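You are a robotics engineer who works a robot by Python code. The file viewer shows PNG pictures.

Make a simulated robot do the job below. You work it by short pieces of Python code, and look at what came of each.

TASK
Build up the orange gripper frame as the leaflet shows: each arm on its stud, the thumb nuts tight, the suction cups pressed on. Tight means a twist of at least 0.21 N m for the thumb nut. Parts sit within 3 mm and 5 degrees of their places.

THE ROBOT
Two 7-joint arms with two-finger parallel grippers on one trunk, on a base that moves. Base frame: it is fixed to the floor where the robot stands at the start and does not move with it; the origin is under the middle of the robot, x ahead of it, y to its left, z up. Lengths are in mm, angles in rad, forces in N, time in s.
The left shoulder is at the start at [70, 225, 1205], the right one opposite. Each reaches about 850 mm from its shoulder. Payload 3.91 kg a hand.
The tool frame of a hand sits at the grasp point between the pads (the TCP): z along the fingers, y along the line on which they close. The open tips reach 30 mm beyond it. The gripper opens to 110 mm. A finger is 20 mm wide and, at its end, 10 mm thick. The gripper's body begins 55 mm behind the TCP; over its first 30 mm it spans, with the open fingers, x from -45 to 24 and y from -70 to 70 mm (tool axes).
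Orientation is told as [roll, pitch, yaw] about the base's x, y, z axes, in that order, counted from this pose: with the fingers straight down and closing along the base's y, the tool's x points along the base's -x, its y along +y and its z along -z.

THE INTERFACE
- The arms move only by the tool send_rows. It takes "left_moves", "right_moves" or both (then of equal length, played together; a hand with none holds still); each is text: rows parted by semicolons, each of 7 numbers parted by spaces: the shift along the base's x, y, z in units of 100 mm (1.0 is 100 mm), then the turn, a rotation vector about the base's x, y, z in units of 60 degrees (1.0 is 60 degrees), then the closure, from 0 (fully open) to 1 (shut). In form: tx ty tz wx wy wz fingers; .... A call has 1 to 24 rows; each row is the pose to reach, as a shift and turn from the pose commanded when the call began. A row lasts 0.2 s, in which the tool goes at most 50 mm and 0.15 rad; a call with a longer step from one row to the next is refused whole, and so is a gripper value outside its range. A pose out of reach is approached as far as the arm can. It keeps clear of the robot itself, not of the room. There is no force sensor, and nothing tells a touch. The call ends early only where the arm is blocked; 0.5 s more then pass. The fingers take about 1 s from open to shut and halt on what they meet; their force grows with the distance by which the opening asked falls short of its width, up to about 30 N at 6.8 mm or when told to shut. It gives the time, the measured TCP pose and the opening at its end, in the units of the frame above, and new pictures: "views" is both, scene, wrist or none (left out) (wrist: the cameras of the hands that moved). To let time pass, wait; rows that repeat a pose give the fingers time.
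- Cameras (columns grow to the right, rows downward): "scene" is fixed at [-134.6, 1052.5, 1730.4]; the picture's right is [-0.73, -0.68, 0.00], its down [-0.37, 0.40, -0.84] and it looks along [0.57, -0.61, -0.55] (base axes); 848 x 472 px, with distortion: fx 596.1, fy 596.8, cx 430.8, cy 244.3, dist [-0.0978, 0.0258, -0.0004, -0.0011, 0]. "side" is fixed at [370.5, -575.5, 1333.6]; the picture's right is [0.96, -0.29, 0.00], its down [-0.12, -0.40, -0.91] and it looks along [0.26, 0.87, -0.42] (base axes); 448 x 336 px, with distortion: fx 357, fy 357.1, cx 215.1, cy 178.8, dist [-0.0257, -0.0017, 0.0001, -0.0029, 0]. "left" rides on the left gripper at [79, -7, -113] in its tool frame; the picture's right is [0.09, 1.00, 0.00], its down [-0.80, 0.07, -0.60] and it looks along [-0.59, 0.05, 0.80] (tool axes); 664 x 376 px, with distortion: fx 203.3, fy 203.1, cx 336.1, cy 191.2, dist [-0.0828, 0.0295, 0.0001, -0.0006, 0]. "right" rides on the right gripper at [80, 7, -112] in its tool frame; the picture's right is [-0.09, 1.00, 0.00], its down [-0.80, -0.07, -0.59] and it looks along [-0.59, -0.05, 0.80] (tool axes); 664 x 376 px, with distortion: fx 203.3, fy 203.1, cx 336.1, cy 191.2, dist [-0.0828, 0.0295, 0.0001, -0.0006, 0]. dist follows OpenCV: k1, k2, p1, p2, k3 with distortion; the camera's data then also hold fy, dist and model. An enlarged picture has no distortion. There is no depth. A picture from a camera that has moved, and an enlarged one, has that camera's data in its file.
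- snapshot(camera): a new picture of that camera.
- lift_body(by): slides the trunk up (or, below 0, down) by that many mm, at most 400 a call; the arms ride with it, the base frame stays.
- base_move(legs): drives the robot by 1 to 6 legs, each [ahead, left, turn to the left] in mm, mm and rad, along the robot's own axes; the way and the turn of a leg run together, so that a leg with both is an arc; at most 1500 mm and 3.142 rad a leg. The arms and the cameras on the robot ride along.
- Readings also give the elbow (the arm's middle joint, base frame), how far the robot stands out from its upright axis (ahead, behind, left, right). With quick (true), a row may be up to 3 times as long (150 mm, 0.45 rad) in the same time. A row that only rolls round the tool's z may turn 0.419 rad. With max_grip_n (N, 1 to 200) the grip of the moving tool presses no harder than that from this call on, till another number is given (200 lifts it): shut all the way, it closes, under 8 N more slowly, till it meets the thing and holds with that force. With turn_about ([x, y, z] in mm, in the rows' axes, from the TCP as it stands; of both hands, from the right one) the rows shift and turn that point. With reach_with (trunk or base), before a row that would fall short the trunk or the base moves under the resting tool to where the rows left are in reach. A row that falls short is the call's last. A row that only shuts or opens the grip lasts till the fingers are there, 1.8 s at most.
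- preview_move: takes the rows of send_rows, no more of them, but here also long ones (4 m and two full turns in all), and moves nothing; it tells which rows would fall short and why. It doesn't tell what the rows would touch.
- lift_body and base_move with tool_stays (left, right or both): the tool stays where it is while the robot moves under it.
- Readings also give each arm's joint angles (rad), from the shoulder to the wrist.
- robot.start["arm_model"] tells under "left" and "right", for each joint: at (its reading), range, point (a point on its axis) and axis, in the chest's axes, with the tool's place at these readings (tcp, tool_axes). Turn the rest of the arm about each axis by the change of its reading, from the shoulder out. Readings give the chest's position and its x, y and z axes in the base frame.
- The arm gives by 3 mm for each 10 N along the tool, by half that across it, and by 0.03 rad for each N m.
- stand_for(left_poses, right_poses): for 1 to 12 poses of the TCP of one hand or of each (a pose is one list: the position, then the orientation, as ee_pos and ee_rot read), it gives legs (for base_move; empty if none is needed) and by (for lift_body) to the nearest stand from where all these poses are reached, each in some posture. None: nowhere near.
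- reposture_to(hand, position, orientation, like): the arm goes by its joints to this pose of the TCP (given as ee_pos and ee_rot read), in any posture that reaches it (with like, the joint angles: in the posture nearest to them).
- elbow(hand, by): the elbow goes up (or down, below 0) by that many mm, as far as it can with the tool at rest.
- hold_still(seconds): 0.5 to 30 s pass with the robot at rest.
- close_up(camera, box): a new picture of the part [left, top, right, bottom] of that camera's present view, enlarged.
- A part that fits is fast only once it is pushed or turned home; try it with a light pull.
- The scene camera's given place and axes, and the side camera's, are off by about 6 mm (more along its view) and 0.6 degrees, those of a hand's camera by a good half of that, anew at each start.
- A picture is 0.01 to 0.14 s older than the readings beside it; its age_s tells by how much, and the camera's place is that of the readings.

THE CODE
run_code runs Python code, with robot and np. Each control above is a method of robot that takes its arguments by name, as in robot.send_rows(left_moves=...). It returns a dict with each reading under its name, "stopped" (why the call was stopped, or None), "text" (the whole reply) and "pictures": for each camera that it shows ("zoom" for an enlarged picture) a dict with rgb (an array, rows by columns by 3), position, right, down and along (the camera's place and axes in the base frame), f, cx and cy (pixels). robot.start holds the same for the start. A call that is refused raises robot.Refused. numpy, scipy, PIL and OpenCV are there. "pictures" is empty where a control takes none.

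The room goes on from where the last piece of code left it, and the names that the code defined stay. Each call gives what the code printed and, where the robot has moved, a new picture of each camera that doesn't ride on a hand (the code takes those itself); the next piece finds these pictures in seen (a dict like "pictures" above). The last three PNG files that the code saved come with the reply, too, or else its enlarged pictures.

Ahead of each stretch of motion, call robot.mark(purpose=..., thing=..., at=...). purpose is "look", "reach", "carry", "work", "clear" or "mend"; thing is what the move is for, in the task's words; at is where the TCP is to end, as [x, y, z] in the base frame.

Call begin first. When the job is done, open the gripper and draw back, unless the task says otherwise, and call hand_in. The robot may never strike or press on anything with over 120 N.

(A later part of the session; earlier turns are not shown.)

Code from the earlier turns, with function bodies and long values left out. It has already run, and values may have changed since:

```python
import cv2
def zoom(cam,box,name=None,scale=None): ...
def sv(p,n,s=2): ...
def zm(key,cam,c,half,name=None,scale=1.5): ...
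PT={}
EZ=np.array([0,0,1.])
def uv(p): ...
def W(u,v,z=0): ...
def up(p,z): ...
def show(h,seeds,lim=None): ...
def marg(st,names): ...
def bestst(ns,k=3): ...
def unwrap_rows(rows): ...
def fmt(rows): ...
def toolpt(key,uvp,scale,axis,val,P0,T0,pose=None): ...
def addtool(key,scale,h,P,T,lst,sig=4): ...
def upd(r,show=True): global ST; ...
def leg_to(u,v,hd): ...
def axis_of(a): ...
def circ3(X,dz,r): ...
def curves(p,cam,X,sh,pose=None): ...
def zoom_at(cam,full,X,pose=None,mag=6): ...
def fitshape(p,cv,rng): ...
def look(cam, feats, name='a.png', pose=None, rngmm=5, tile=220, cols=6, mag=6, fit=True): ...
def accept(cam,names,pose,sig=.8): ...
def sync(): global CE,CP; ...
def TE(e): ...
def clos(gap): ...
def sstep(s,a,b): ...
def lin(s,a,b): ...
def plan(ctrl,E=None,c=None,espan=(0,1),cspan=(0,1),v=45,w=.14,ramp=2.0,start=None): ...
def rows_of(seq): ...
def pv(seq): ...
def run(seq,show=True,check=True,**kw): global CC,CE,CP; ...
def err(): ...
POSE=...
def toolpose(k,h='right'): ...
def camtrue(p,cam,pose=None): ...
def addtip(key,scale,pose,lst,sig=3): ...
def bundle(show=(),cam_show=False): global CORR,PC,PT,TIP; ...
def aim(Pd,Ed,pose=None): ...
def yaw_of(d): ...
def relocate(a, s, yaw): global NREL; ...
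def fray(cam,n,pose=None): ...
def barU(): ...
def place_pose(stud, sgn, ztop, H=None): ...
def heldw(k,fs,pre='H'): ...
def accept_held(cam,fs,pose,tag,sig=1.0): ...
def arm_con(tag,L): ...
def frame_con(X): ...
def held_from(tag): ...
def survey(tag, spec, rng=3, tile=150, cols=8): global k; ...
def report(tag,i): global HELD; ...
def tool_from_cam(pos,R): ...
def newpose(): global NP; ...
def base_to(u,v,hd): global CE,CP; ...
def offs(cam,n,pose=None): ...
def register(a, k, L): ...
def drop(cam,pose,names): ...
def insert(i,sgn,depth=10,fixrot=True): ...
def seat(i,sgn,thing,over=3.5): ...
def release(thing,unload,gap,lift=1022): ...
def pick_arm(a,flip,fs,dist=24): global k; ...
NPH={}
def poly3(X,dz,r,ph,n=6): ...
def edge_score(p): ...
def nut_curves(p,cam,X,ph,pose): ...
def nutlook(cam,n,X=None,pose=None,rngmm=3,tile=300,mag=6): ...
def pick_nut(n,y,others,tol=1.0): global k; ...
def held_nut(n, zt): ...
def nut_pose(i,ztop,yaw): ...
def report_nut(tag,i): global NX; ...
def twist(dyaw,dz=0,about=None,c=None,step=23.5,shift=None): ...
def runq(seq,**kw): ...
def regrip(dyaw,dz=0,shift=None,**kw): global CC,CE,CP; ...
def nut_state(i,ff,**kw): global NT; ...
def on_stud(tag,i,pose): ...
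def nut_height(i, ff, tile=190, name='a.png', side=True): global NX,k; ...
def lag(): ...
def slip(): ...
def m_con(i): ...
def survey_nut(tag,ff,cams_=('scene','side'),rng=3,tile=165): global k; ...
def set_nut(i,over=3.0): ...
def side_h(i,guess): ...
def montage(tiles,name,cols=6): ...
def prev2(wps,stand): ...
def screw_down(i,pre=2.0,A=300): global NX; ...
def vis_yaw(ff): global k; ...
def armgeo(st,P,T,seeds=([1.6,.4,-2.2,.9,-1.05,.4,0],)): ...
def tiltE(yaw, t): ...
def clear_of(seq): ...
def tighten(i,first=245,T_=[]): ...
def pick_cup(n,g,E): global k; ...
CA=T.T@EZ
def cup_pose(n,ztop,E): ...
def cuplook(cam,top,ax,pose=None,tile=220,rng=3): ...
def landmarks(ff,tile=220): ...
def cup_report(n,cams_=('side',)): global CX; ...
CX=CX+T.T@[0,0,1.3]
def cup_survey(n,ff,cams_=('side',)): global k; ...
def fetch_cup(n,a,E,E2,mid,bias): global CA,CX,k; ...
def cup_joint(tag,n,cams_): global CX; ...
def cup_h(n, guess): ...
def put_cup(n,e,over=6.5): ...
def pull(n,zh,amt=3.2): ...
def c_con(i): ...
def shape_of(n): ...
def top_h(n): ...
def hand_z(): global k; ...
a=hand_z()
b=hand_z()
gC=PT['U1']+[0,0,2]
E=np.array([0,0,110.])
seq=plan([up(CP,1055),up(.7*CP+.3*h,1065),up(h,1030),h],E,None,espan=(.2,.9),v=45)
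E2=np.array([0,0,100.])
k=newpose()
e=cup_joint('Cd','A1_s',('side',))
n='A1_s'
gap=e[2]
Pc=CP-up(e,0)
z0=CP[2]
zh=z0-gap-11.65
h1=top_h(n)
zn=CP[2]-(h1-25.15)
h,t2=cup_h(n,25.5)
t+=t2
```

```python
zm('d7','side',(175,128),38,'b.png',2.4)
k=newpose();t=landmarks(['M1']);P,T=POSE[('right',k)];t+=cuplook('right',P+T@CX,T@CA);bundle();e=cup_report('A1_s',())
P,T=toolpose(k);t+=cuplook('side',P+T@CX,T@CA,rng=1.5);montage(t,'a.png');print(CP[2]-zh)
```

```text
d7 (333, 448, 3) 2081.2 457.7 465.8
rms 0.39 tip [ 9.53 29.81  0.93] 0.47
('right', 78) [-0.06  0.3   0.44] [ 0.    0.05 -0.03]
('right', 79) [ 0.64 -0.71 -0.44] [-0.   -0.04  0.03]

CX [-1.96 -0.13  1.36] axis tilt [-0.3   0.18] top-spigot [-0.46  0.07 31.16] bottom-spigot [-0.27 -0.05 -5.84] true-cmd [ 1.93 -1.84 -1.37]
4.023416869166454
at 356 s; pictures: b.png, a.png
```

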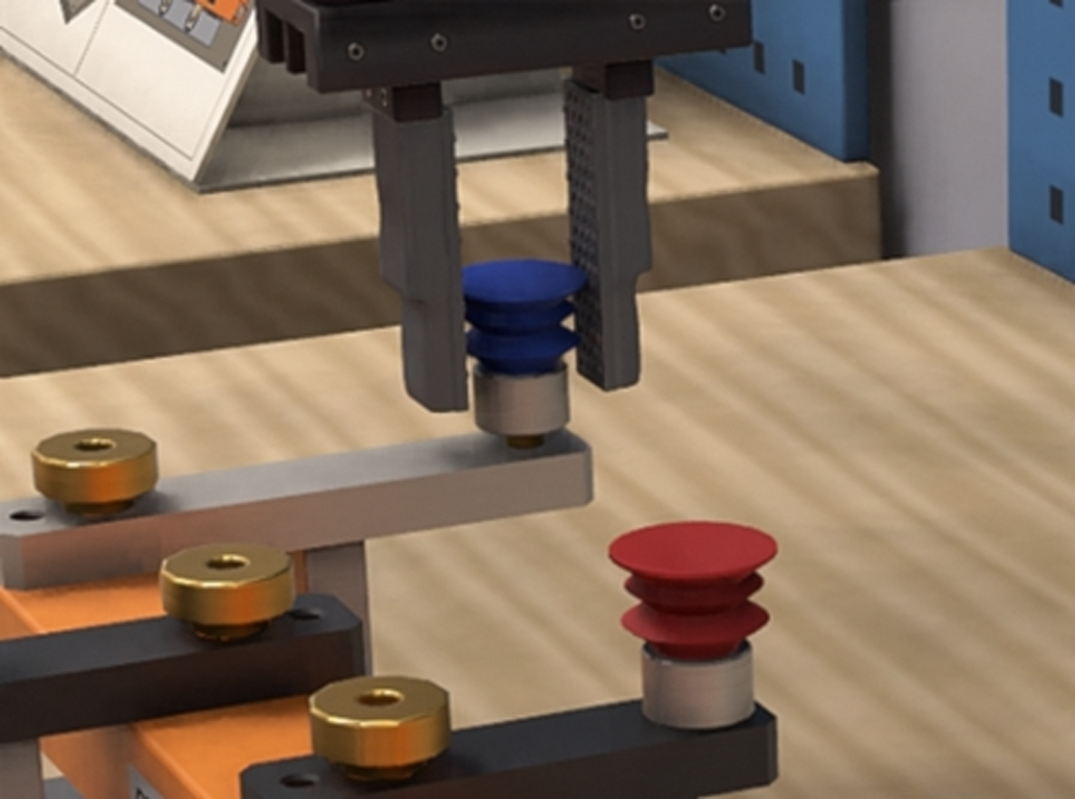

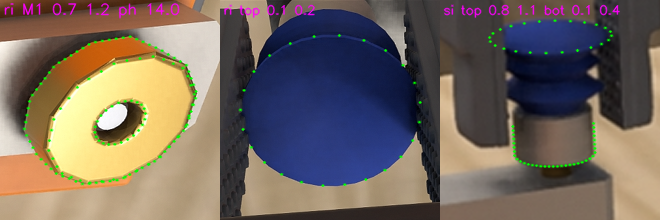

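```python
z0=CP[2];zn=z0-5.4;Pc=CP.copy()
robot.mark(purpose='work',thing='suction cup',at=up(Pc,zn).tolist())
run([(up(Pc,z0+d),CE.copy(),1.0) for d in(4,8.5,11,10.5,8.8)],show=False)
k=newpose();t=landmarks(['M1']);montage(t,'c.png');bundle()
e=cup_joint('Cd2','A1_s',('side',));print(err())
```

```text
rms 0.39 tip [ 9.53 29.81  0.93] 0.47
('right', 79) [ 0.67 -0.7  -0.45] [-0.   -0.04  0.03]
('right', 80) [-0.38 -0.22  0.1 ] [-0.    0.01  0.01]

rms 0.40 tip [ 9.53 29.8   0.94] 0.47
('right', 79) [ 0.7  -0.7  -0.46] [-0.   -0.04  0.03]
('right', 80) [ 0.17 -0.47  0.37] [-0.01  0.06 -0.01]

CX [-1.73 -0.2   1.06] bottom-spigot [-1.79  0.77  4.79] top [-1.72  0.81 41.77] true-cmd [ 0.57 -0.89  0.14]
[ 2.01 -1.21  1.13  0.03  0.18  0.38]
at 357 s; pictures: scene, side, c.png, a.png
```

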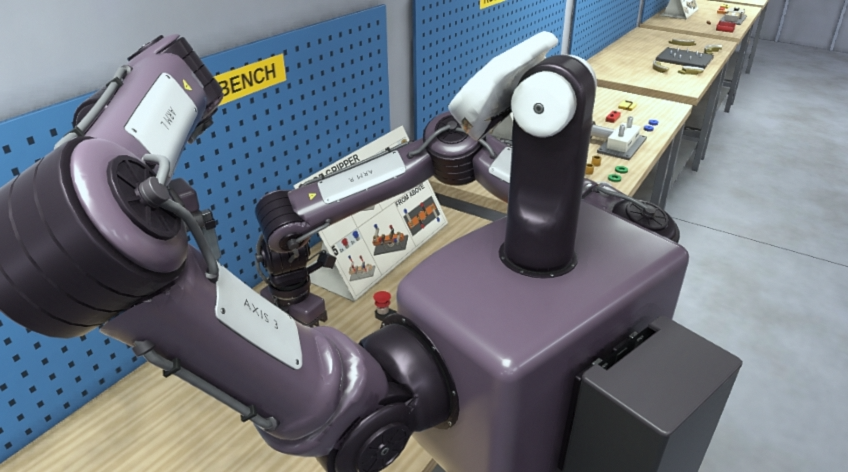

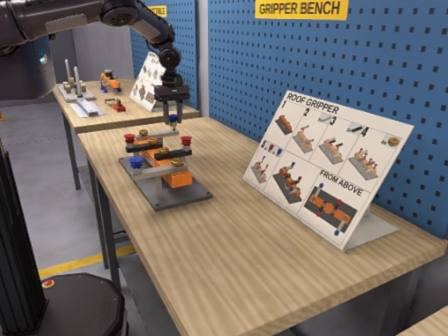

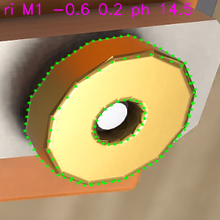

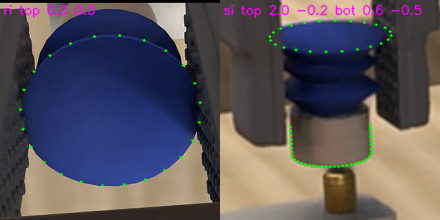

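```python
gap=e[2];Pc=CP-.7*up(e,0);z0=CP[2]
run([(up(Pc,z0-d),CE.copy(),1.0) for d in(1,3,gap,gap+2,gap+4,gap+5.5)],show=False)
def cup_now(n,ff):
    global k
    k=newpose();t=landmarks(ff);P,T=POSE[('right',k)];t+=cuplook('right',P+T@CX,T@CA)
    import io,contextlib
    with contextlib.redirect_stdout(io.StringIO()): bundle()
    e=cup_report(n,());P,T=toolpose(k);t+=cuplook('side',P+T@CX,T@CA,rng=1.5);montage(t,'a.png');print('side top',top_h(n),'err',err());return e
e=cup_now('A1_s',['M1'])
```

```text
CX [-1.78 -0.08  1.04] axis tilt [-0.04  0.19] top-spigot [-0.53  0.   30.25] bottom-spigot [-0.5  -0.12 -6.75] true-cmd [ 0.61 -1.15 -1.09]
side top 29.495090583425167 err [ 1.76 -0.77 -0.68 -0.09  0.16  0.27]
at 358 s; pictures: scene, side, a.png
```

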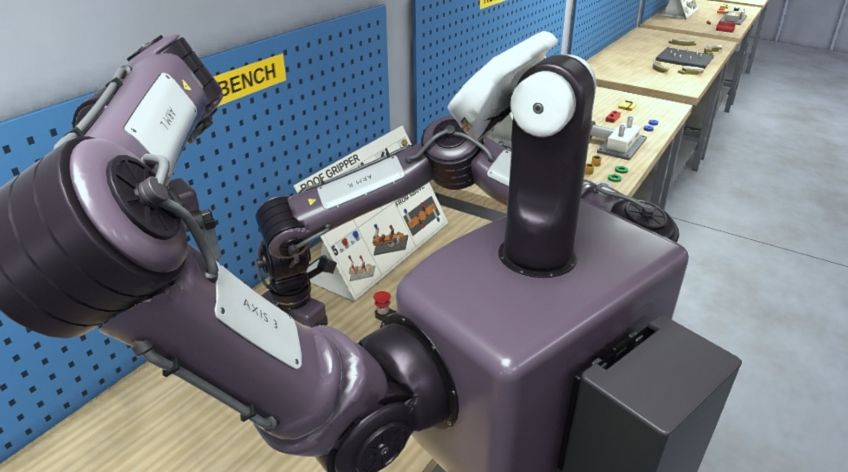

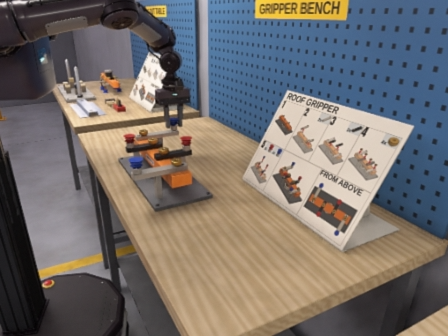

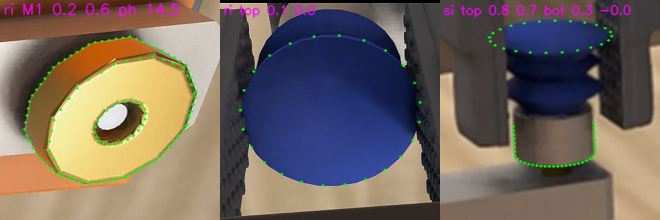

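```python
zn=CP[2]-4.9;Pc=CP+[.3,0,0]
run([(up(Pc,z),CE.copy(),1.0) for z in list(np.linspace(CP[2],zn-8,6)[1:])+[zn-8]],show=False)
e=cup_now('A1_s',['M1']);assert e[2]<-10.8
run([(up(Pc,z),CE.copy(),1.0) for z in(zn-4,zn-1,zn+.5,zn+1.5)],show=False)
e=cup_now('A1_s',['M1']);a=toolpose(k)[0]
```

```text
CX [-1.77 -0.06  1.04] axis tilt [-0.   -0.07] top-spigot [ 0.94 -0.89 27.05] bottom-spigot [ 0.94 -0.84 -9.95] true-cmd [ 1.81 -2.05  8.59]
side top 24.877311853467518 err [ 0.16 -2.37  7.92  0.08  0.19  0.27]
Traceback (most recent call last):
  File "code109", line 3, in <module>
    e=cup_now('A1_s',['M1']);assert e[2]<-10.8
                                    ^^^^^^^^^^
AssertionError
at 360 s; pictures: scene, side, a.png
```

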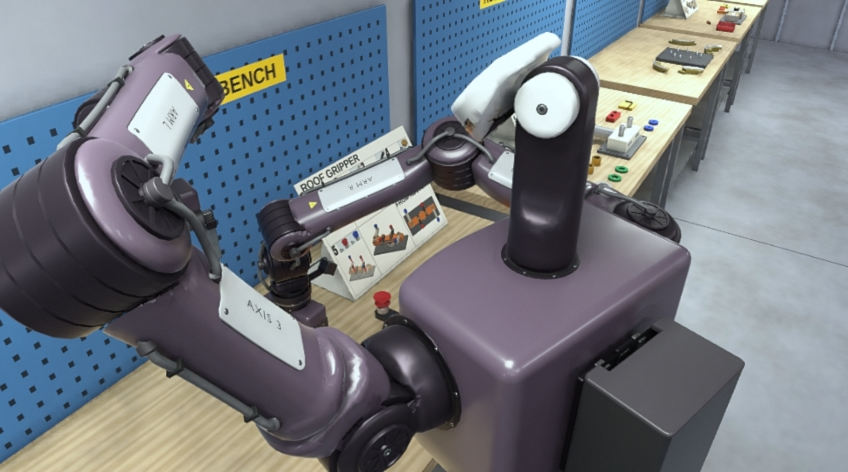

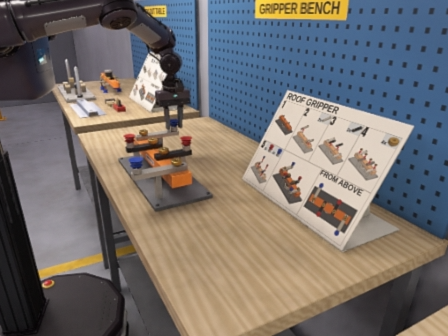

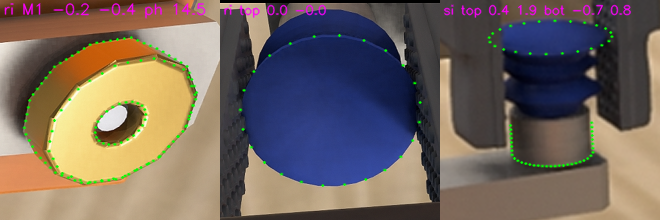

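```python
run([(up(Pc,z),CE.copy(),1.0) for z in(zn-4,zn-1,zn+.5,zn+1.5)],show=False)
h,t=cup_h('A1_s',25.2);montage(t,'a.png')
za=zm('d7','side',(175,128),38,'b.png',2.4)
```

```text
side: top h 24.72 off -3.22 | from sleeve h 23.88 off -0.30 err [ 0.26 -2.27 -1.48  0.03  0.18  0.27]
d7 (333, 448, 3) 2081.2 457.7 465.8
at 361 s; pictures: scene, side, a.png, b.png
```

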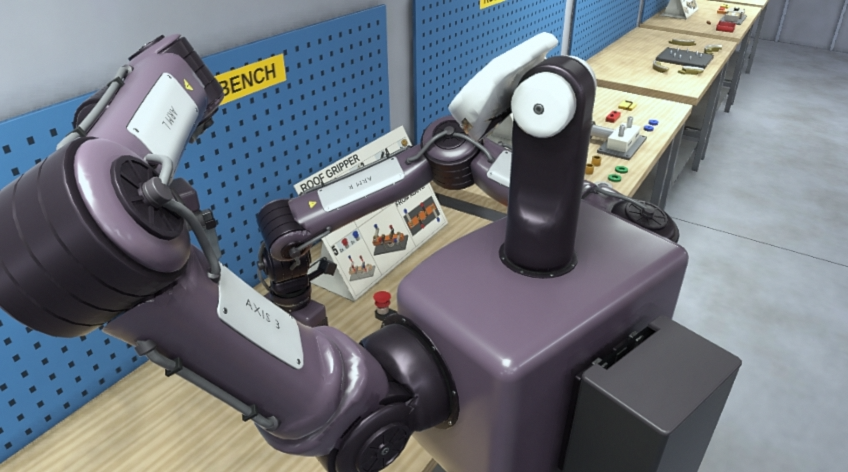

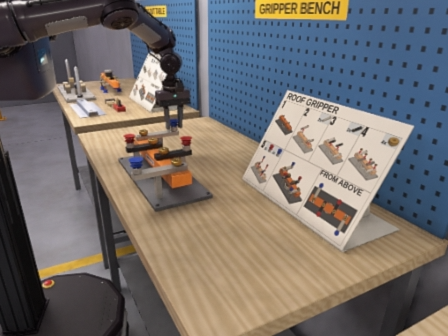

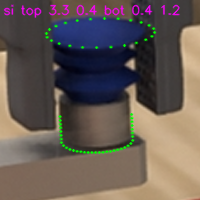

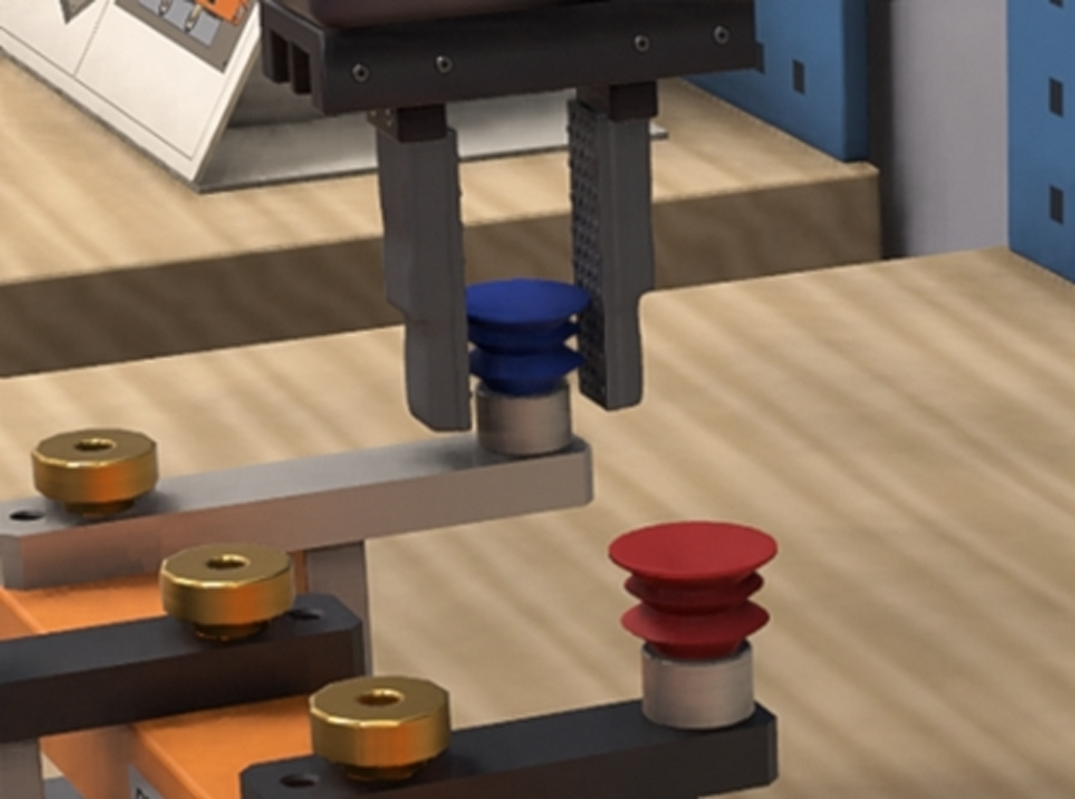

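```python
robot.mark(purpose='clear',thing='suction cup',at=up(CP,1100).tolist())
run([(CP.copy(),CE.copy(),clos(60))])
zb=zm('d7','side',(175,128),38,'b.png',2.4)
ga,gb=[cv2.cvtColor(z['rgb'],cv2.COLOR_RGB2GRAY) for z in(za,zb)]
def shift(pts,win=15):
    f0=(np.array(pts,np.float32)/2.4)[:,None];f1,ok,_=cv2.calcOpticalFlowPyrLK(ga,gb,f0,None,winSize=(win,win),maxLevel=2);return (f1-f0)[:,0]/1.57
print('hand mm (right, down)',shift([(361,72),(443,64),(642,43),(721,35)]),'cup',shift([(522,284),(522,452),(525,395)]))
```

```text
t 361.9 stop None pos [582.6, 625.6, 999.9] rot [  0.29  -0.06 100.38] gap 60.4 q [1.787, -0.169, -2.035, 1.178, -1.18, 0.387, 1.063] base [77.8, 602.7, -0.132] chest [82.6, 607.9, 1298.2]
  err [0.66 0.33 1.02 0.01 0.29 0.38]
d7 (333, 448, 3) 2081.2 457.7 465.8
hand mm (right, down) [[ -0.61 -19.07]
 [-14.74   0.45]
 [ 12.31  -2.21]
 [ -0.74  -1.99]] cup [[  0.14   0.06]
 [ -0.62   0.02]
 [-17.61 -78.53]]
at 362 s; pictures: scene, side, b.png
```

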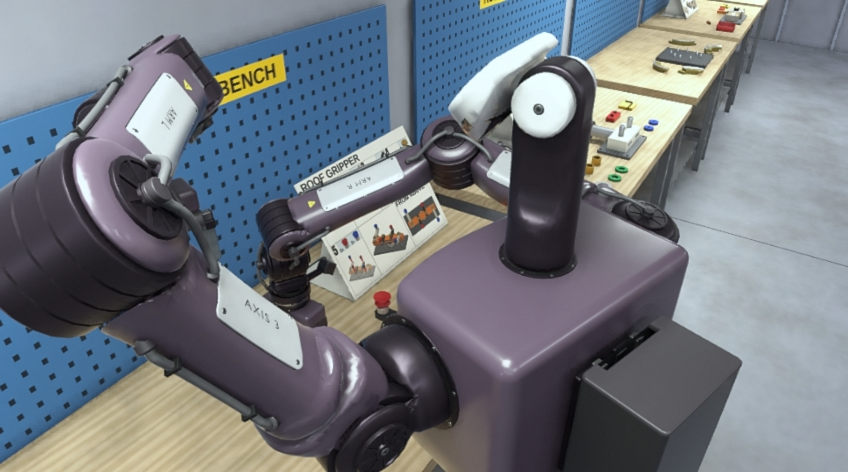

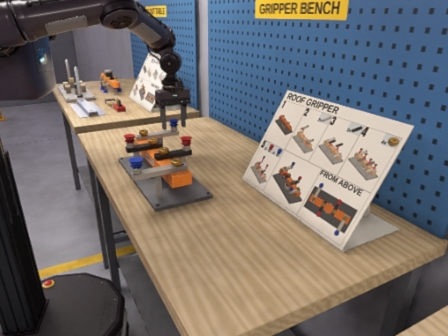

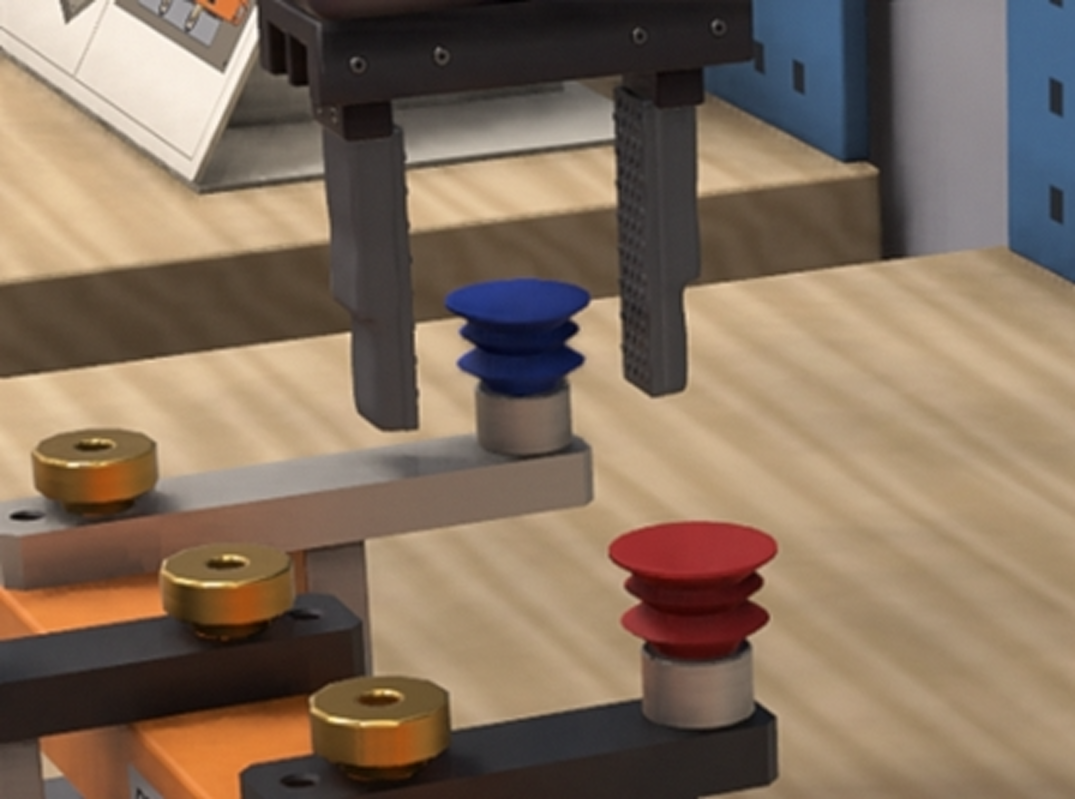

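```python
end=W(540,310,1200)
robot.mark(purpose='clear',thing='suction cup',at=end.tolist())
seq=plan([up(CP,1075),up(.75*CP+.25*end,1150),end],[0,0,100],0.0,cspan=(.25,.9),v=45)
print(len(seq));run(seq)
PT['C1']=PT['A1_s']+[0,0,25.2]
k=newpose();t=[]
for i in(1,2,3,4): t+=nutlook('right','M%d'%i,tile=165)
t+=look('right',['C1','C2','C3','C4'],rngmm=4,name=None,tile=165)
print({n:round(float(NPH[('right',n)]),1) for n in('M1','M2','M3','M4')})
for i in(1,2,3,4):
    hh,tt=side_h(i,3.1);t+=tt[:1];print('nut',i,'top over stud',hh[0])
for i in(1,2,3,4):
    t+=cuplook('side',PT['C%d'%i],EZ,tile=165,rng=1.5);print('cup',i,'top over spigot',top_h('A%d_s'%i))
montage(t,'a.png',8)
zm('r7','right',(335,110),190,'b.png',2);zm('d7','side',(160,160),55,'c.png',2.4);
```

```text
10
t 365.0 stop None pos [474.9, 400.9, 1199.3] rot [  0.29  -0.06 100.27] gap 109.9 q [2.512, 0.595, -2.145, 2.004, -1.276, 0.686, 0.974] base [77.8, 602.7, -0.132] chest [81.3, 606.3, 1299.4]
  err [ 0.44 -2.32 -0.7   0.01  0.29  0.27]
{'M1': 15.0, 'M2': 17.0, 'M3': 21.5, 'M4': 6.0}
nut 1 top over stud 2.9409550898297994
nut 2 top over stud 2.4625483421159515
nut 3 top over stud 3.136525790793712
nut 4 top over stud 3.421525967108778
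cup 1 top over spigot 25.108951143451918
cup 2 top over spigot 25.028232299501042
cup 3 top over spigot 25.072857623551727
cup 4 top over spigot 25.61523062913716
r7 (377, 664, 3) 335.3 333.2 330.5
d7 (333, 448, 3) 1429.6 444.5 243.7
at 365 s; pictures: scene, side, a.png, b.png, c.png
```

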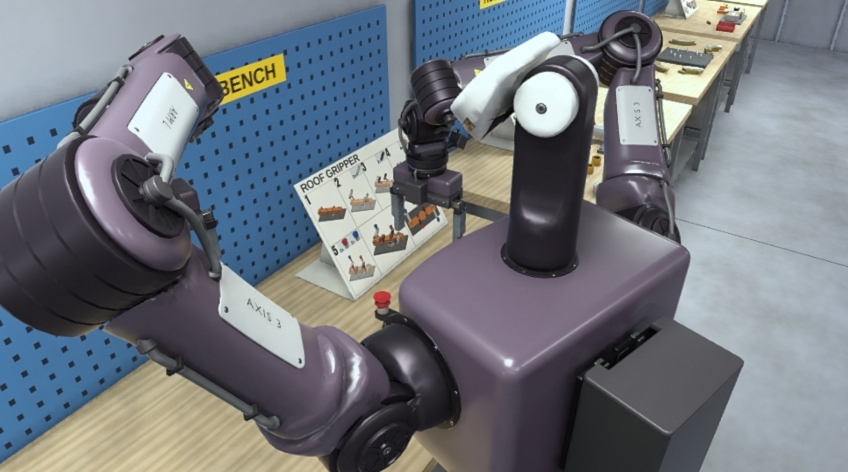

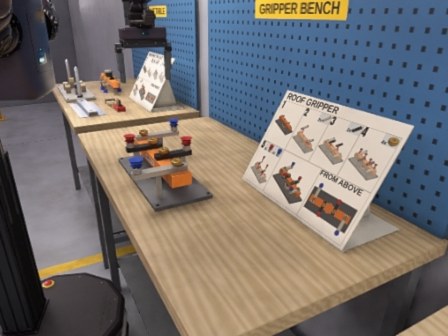

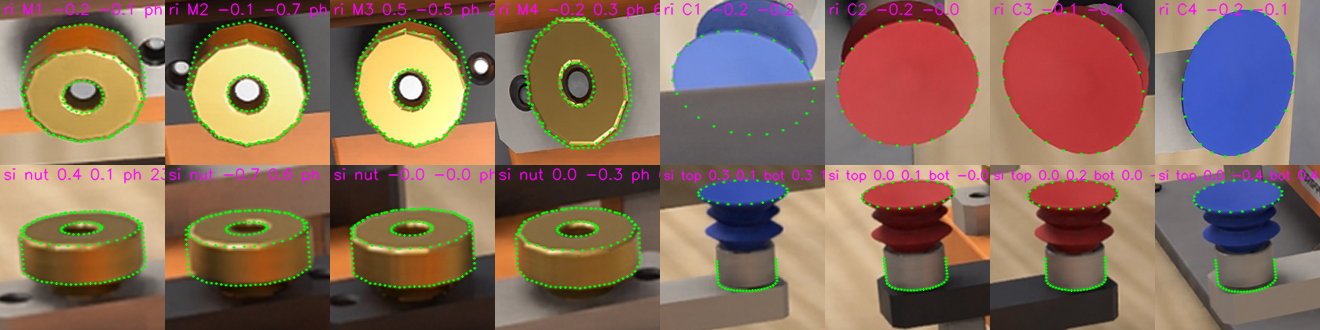

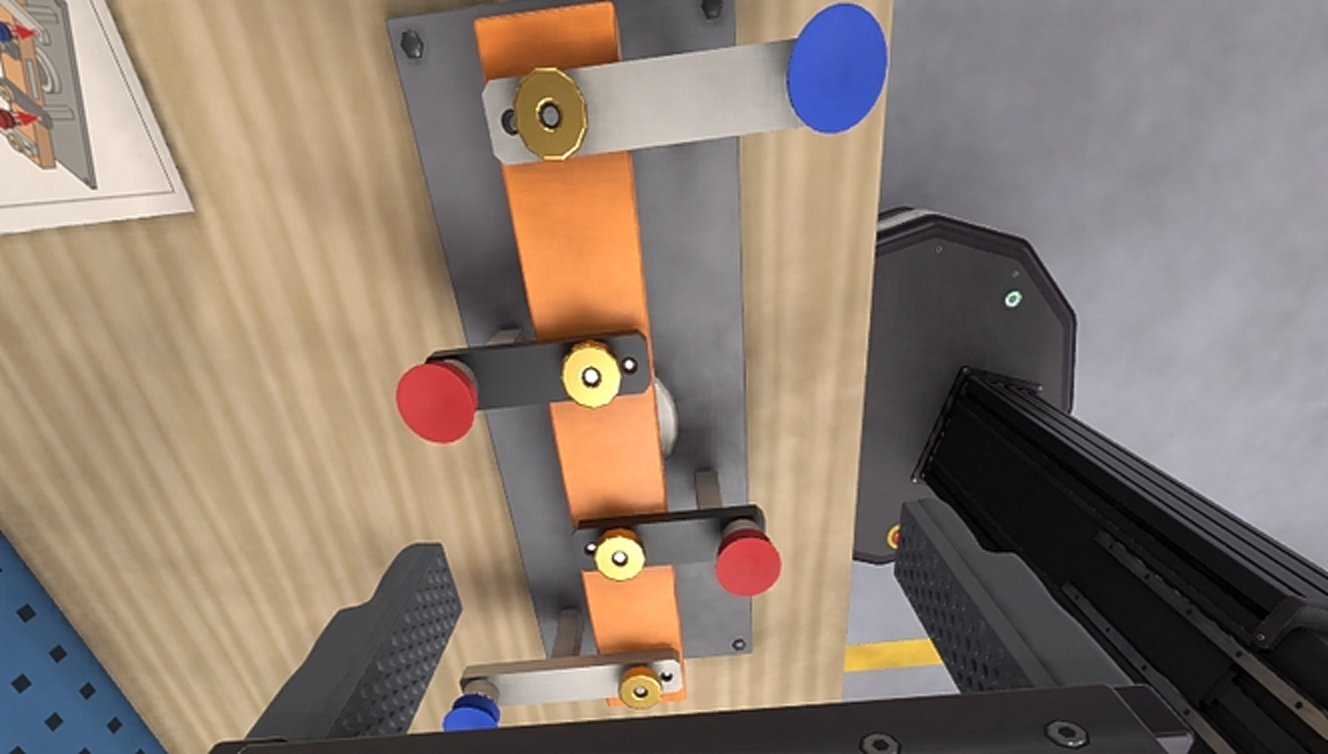

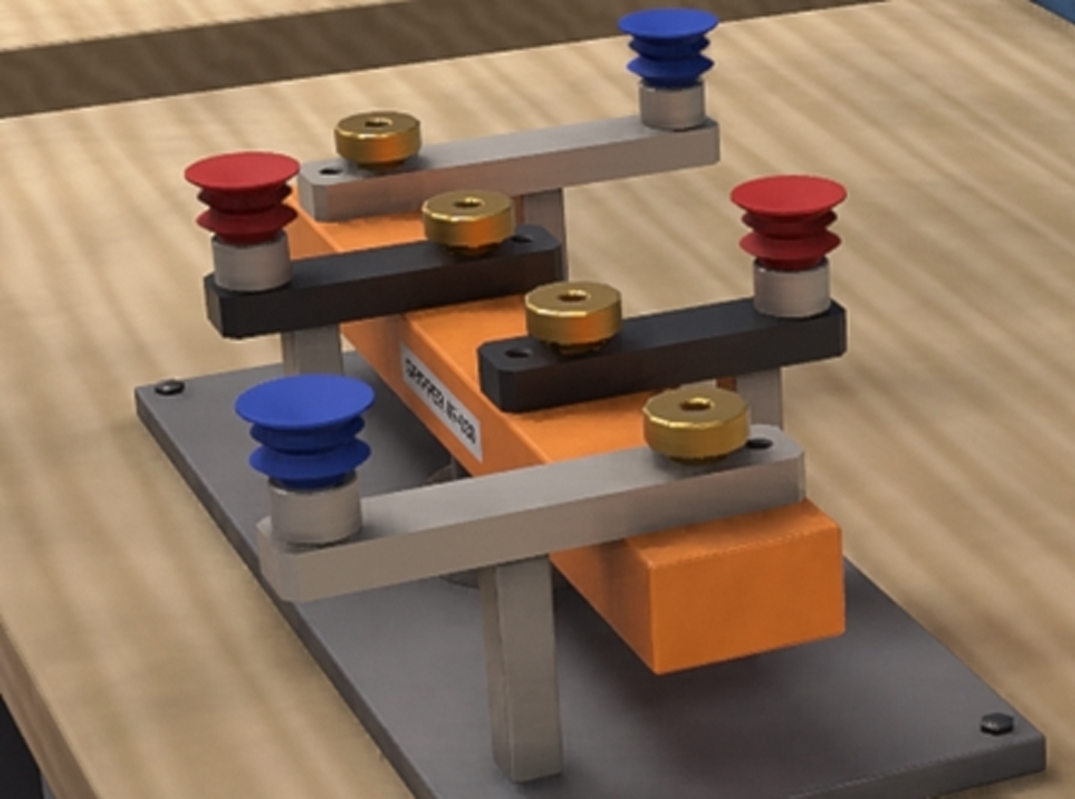

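```python
t=cup_h('A4_s',25.5)[1]+cup_h('A1_s',25.2)[1]+cup_h('A3_s',25.5)[1]+cup_h('A2_s',25.5)[1];montage(t,'b.png')
zm('d7','side',(138,162),38,'a.png',2);
```

```text
side: top h 25.61 off -0.04 | from sleeve h 23.95 off -0.27 err [ 0.44 -2.32 -0.7   0.01  0.29  0.27]
side: top h 25.09 off -0.27 | from sleeve h 24.16 off -0.23 err [ 0.44 -2.32 -0.7   0.01  0.29  0.27]
side: top h 25.00 off 0.14 | from sleeve h 25.79 off 0.04 err [ 0.44 -2.32 -0.7   0.01  0.29  0.27]
side: top h 24.98 off -0.05 | from sleeve h 25.71 off -0.05 err [ 0.44 -2.32 -0.7   0.01  0.29  0.27]
d7 (333, 448, 3) 2081.2 673.6 267.2
at 365 s; pictures: b.png, a.png
```

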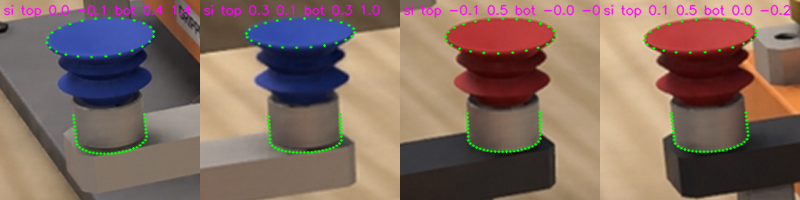

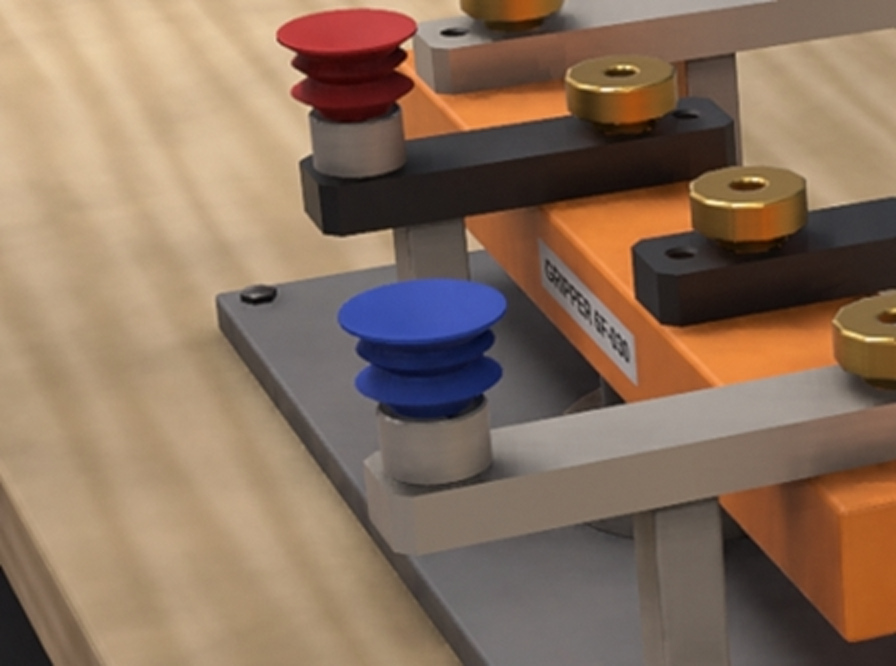

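Request:
hand_in()

```text
Handed in.
```

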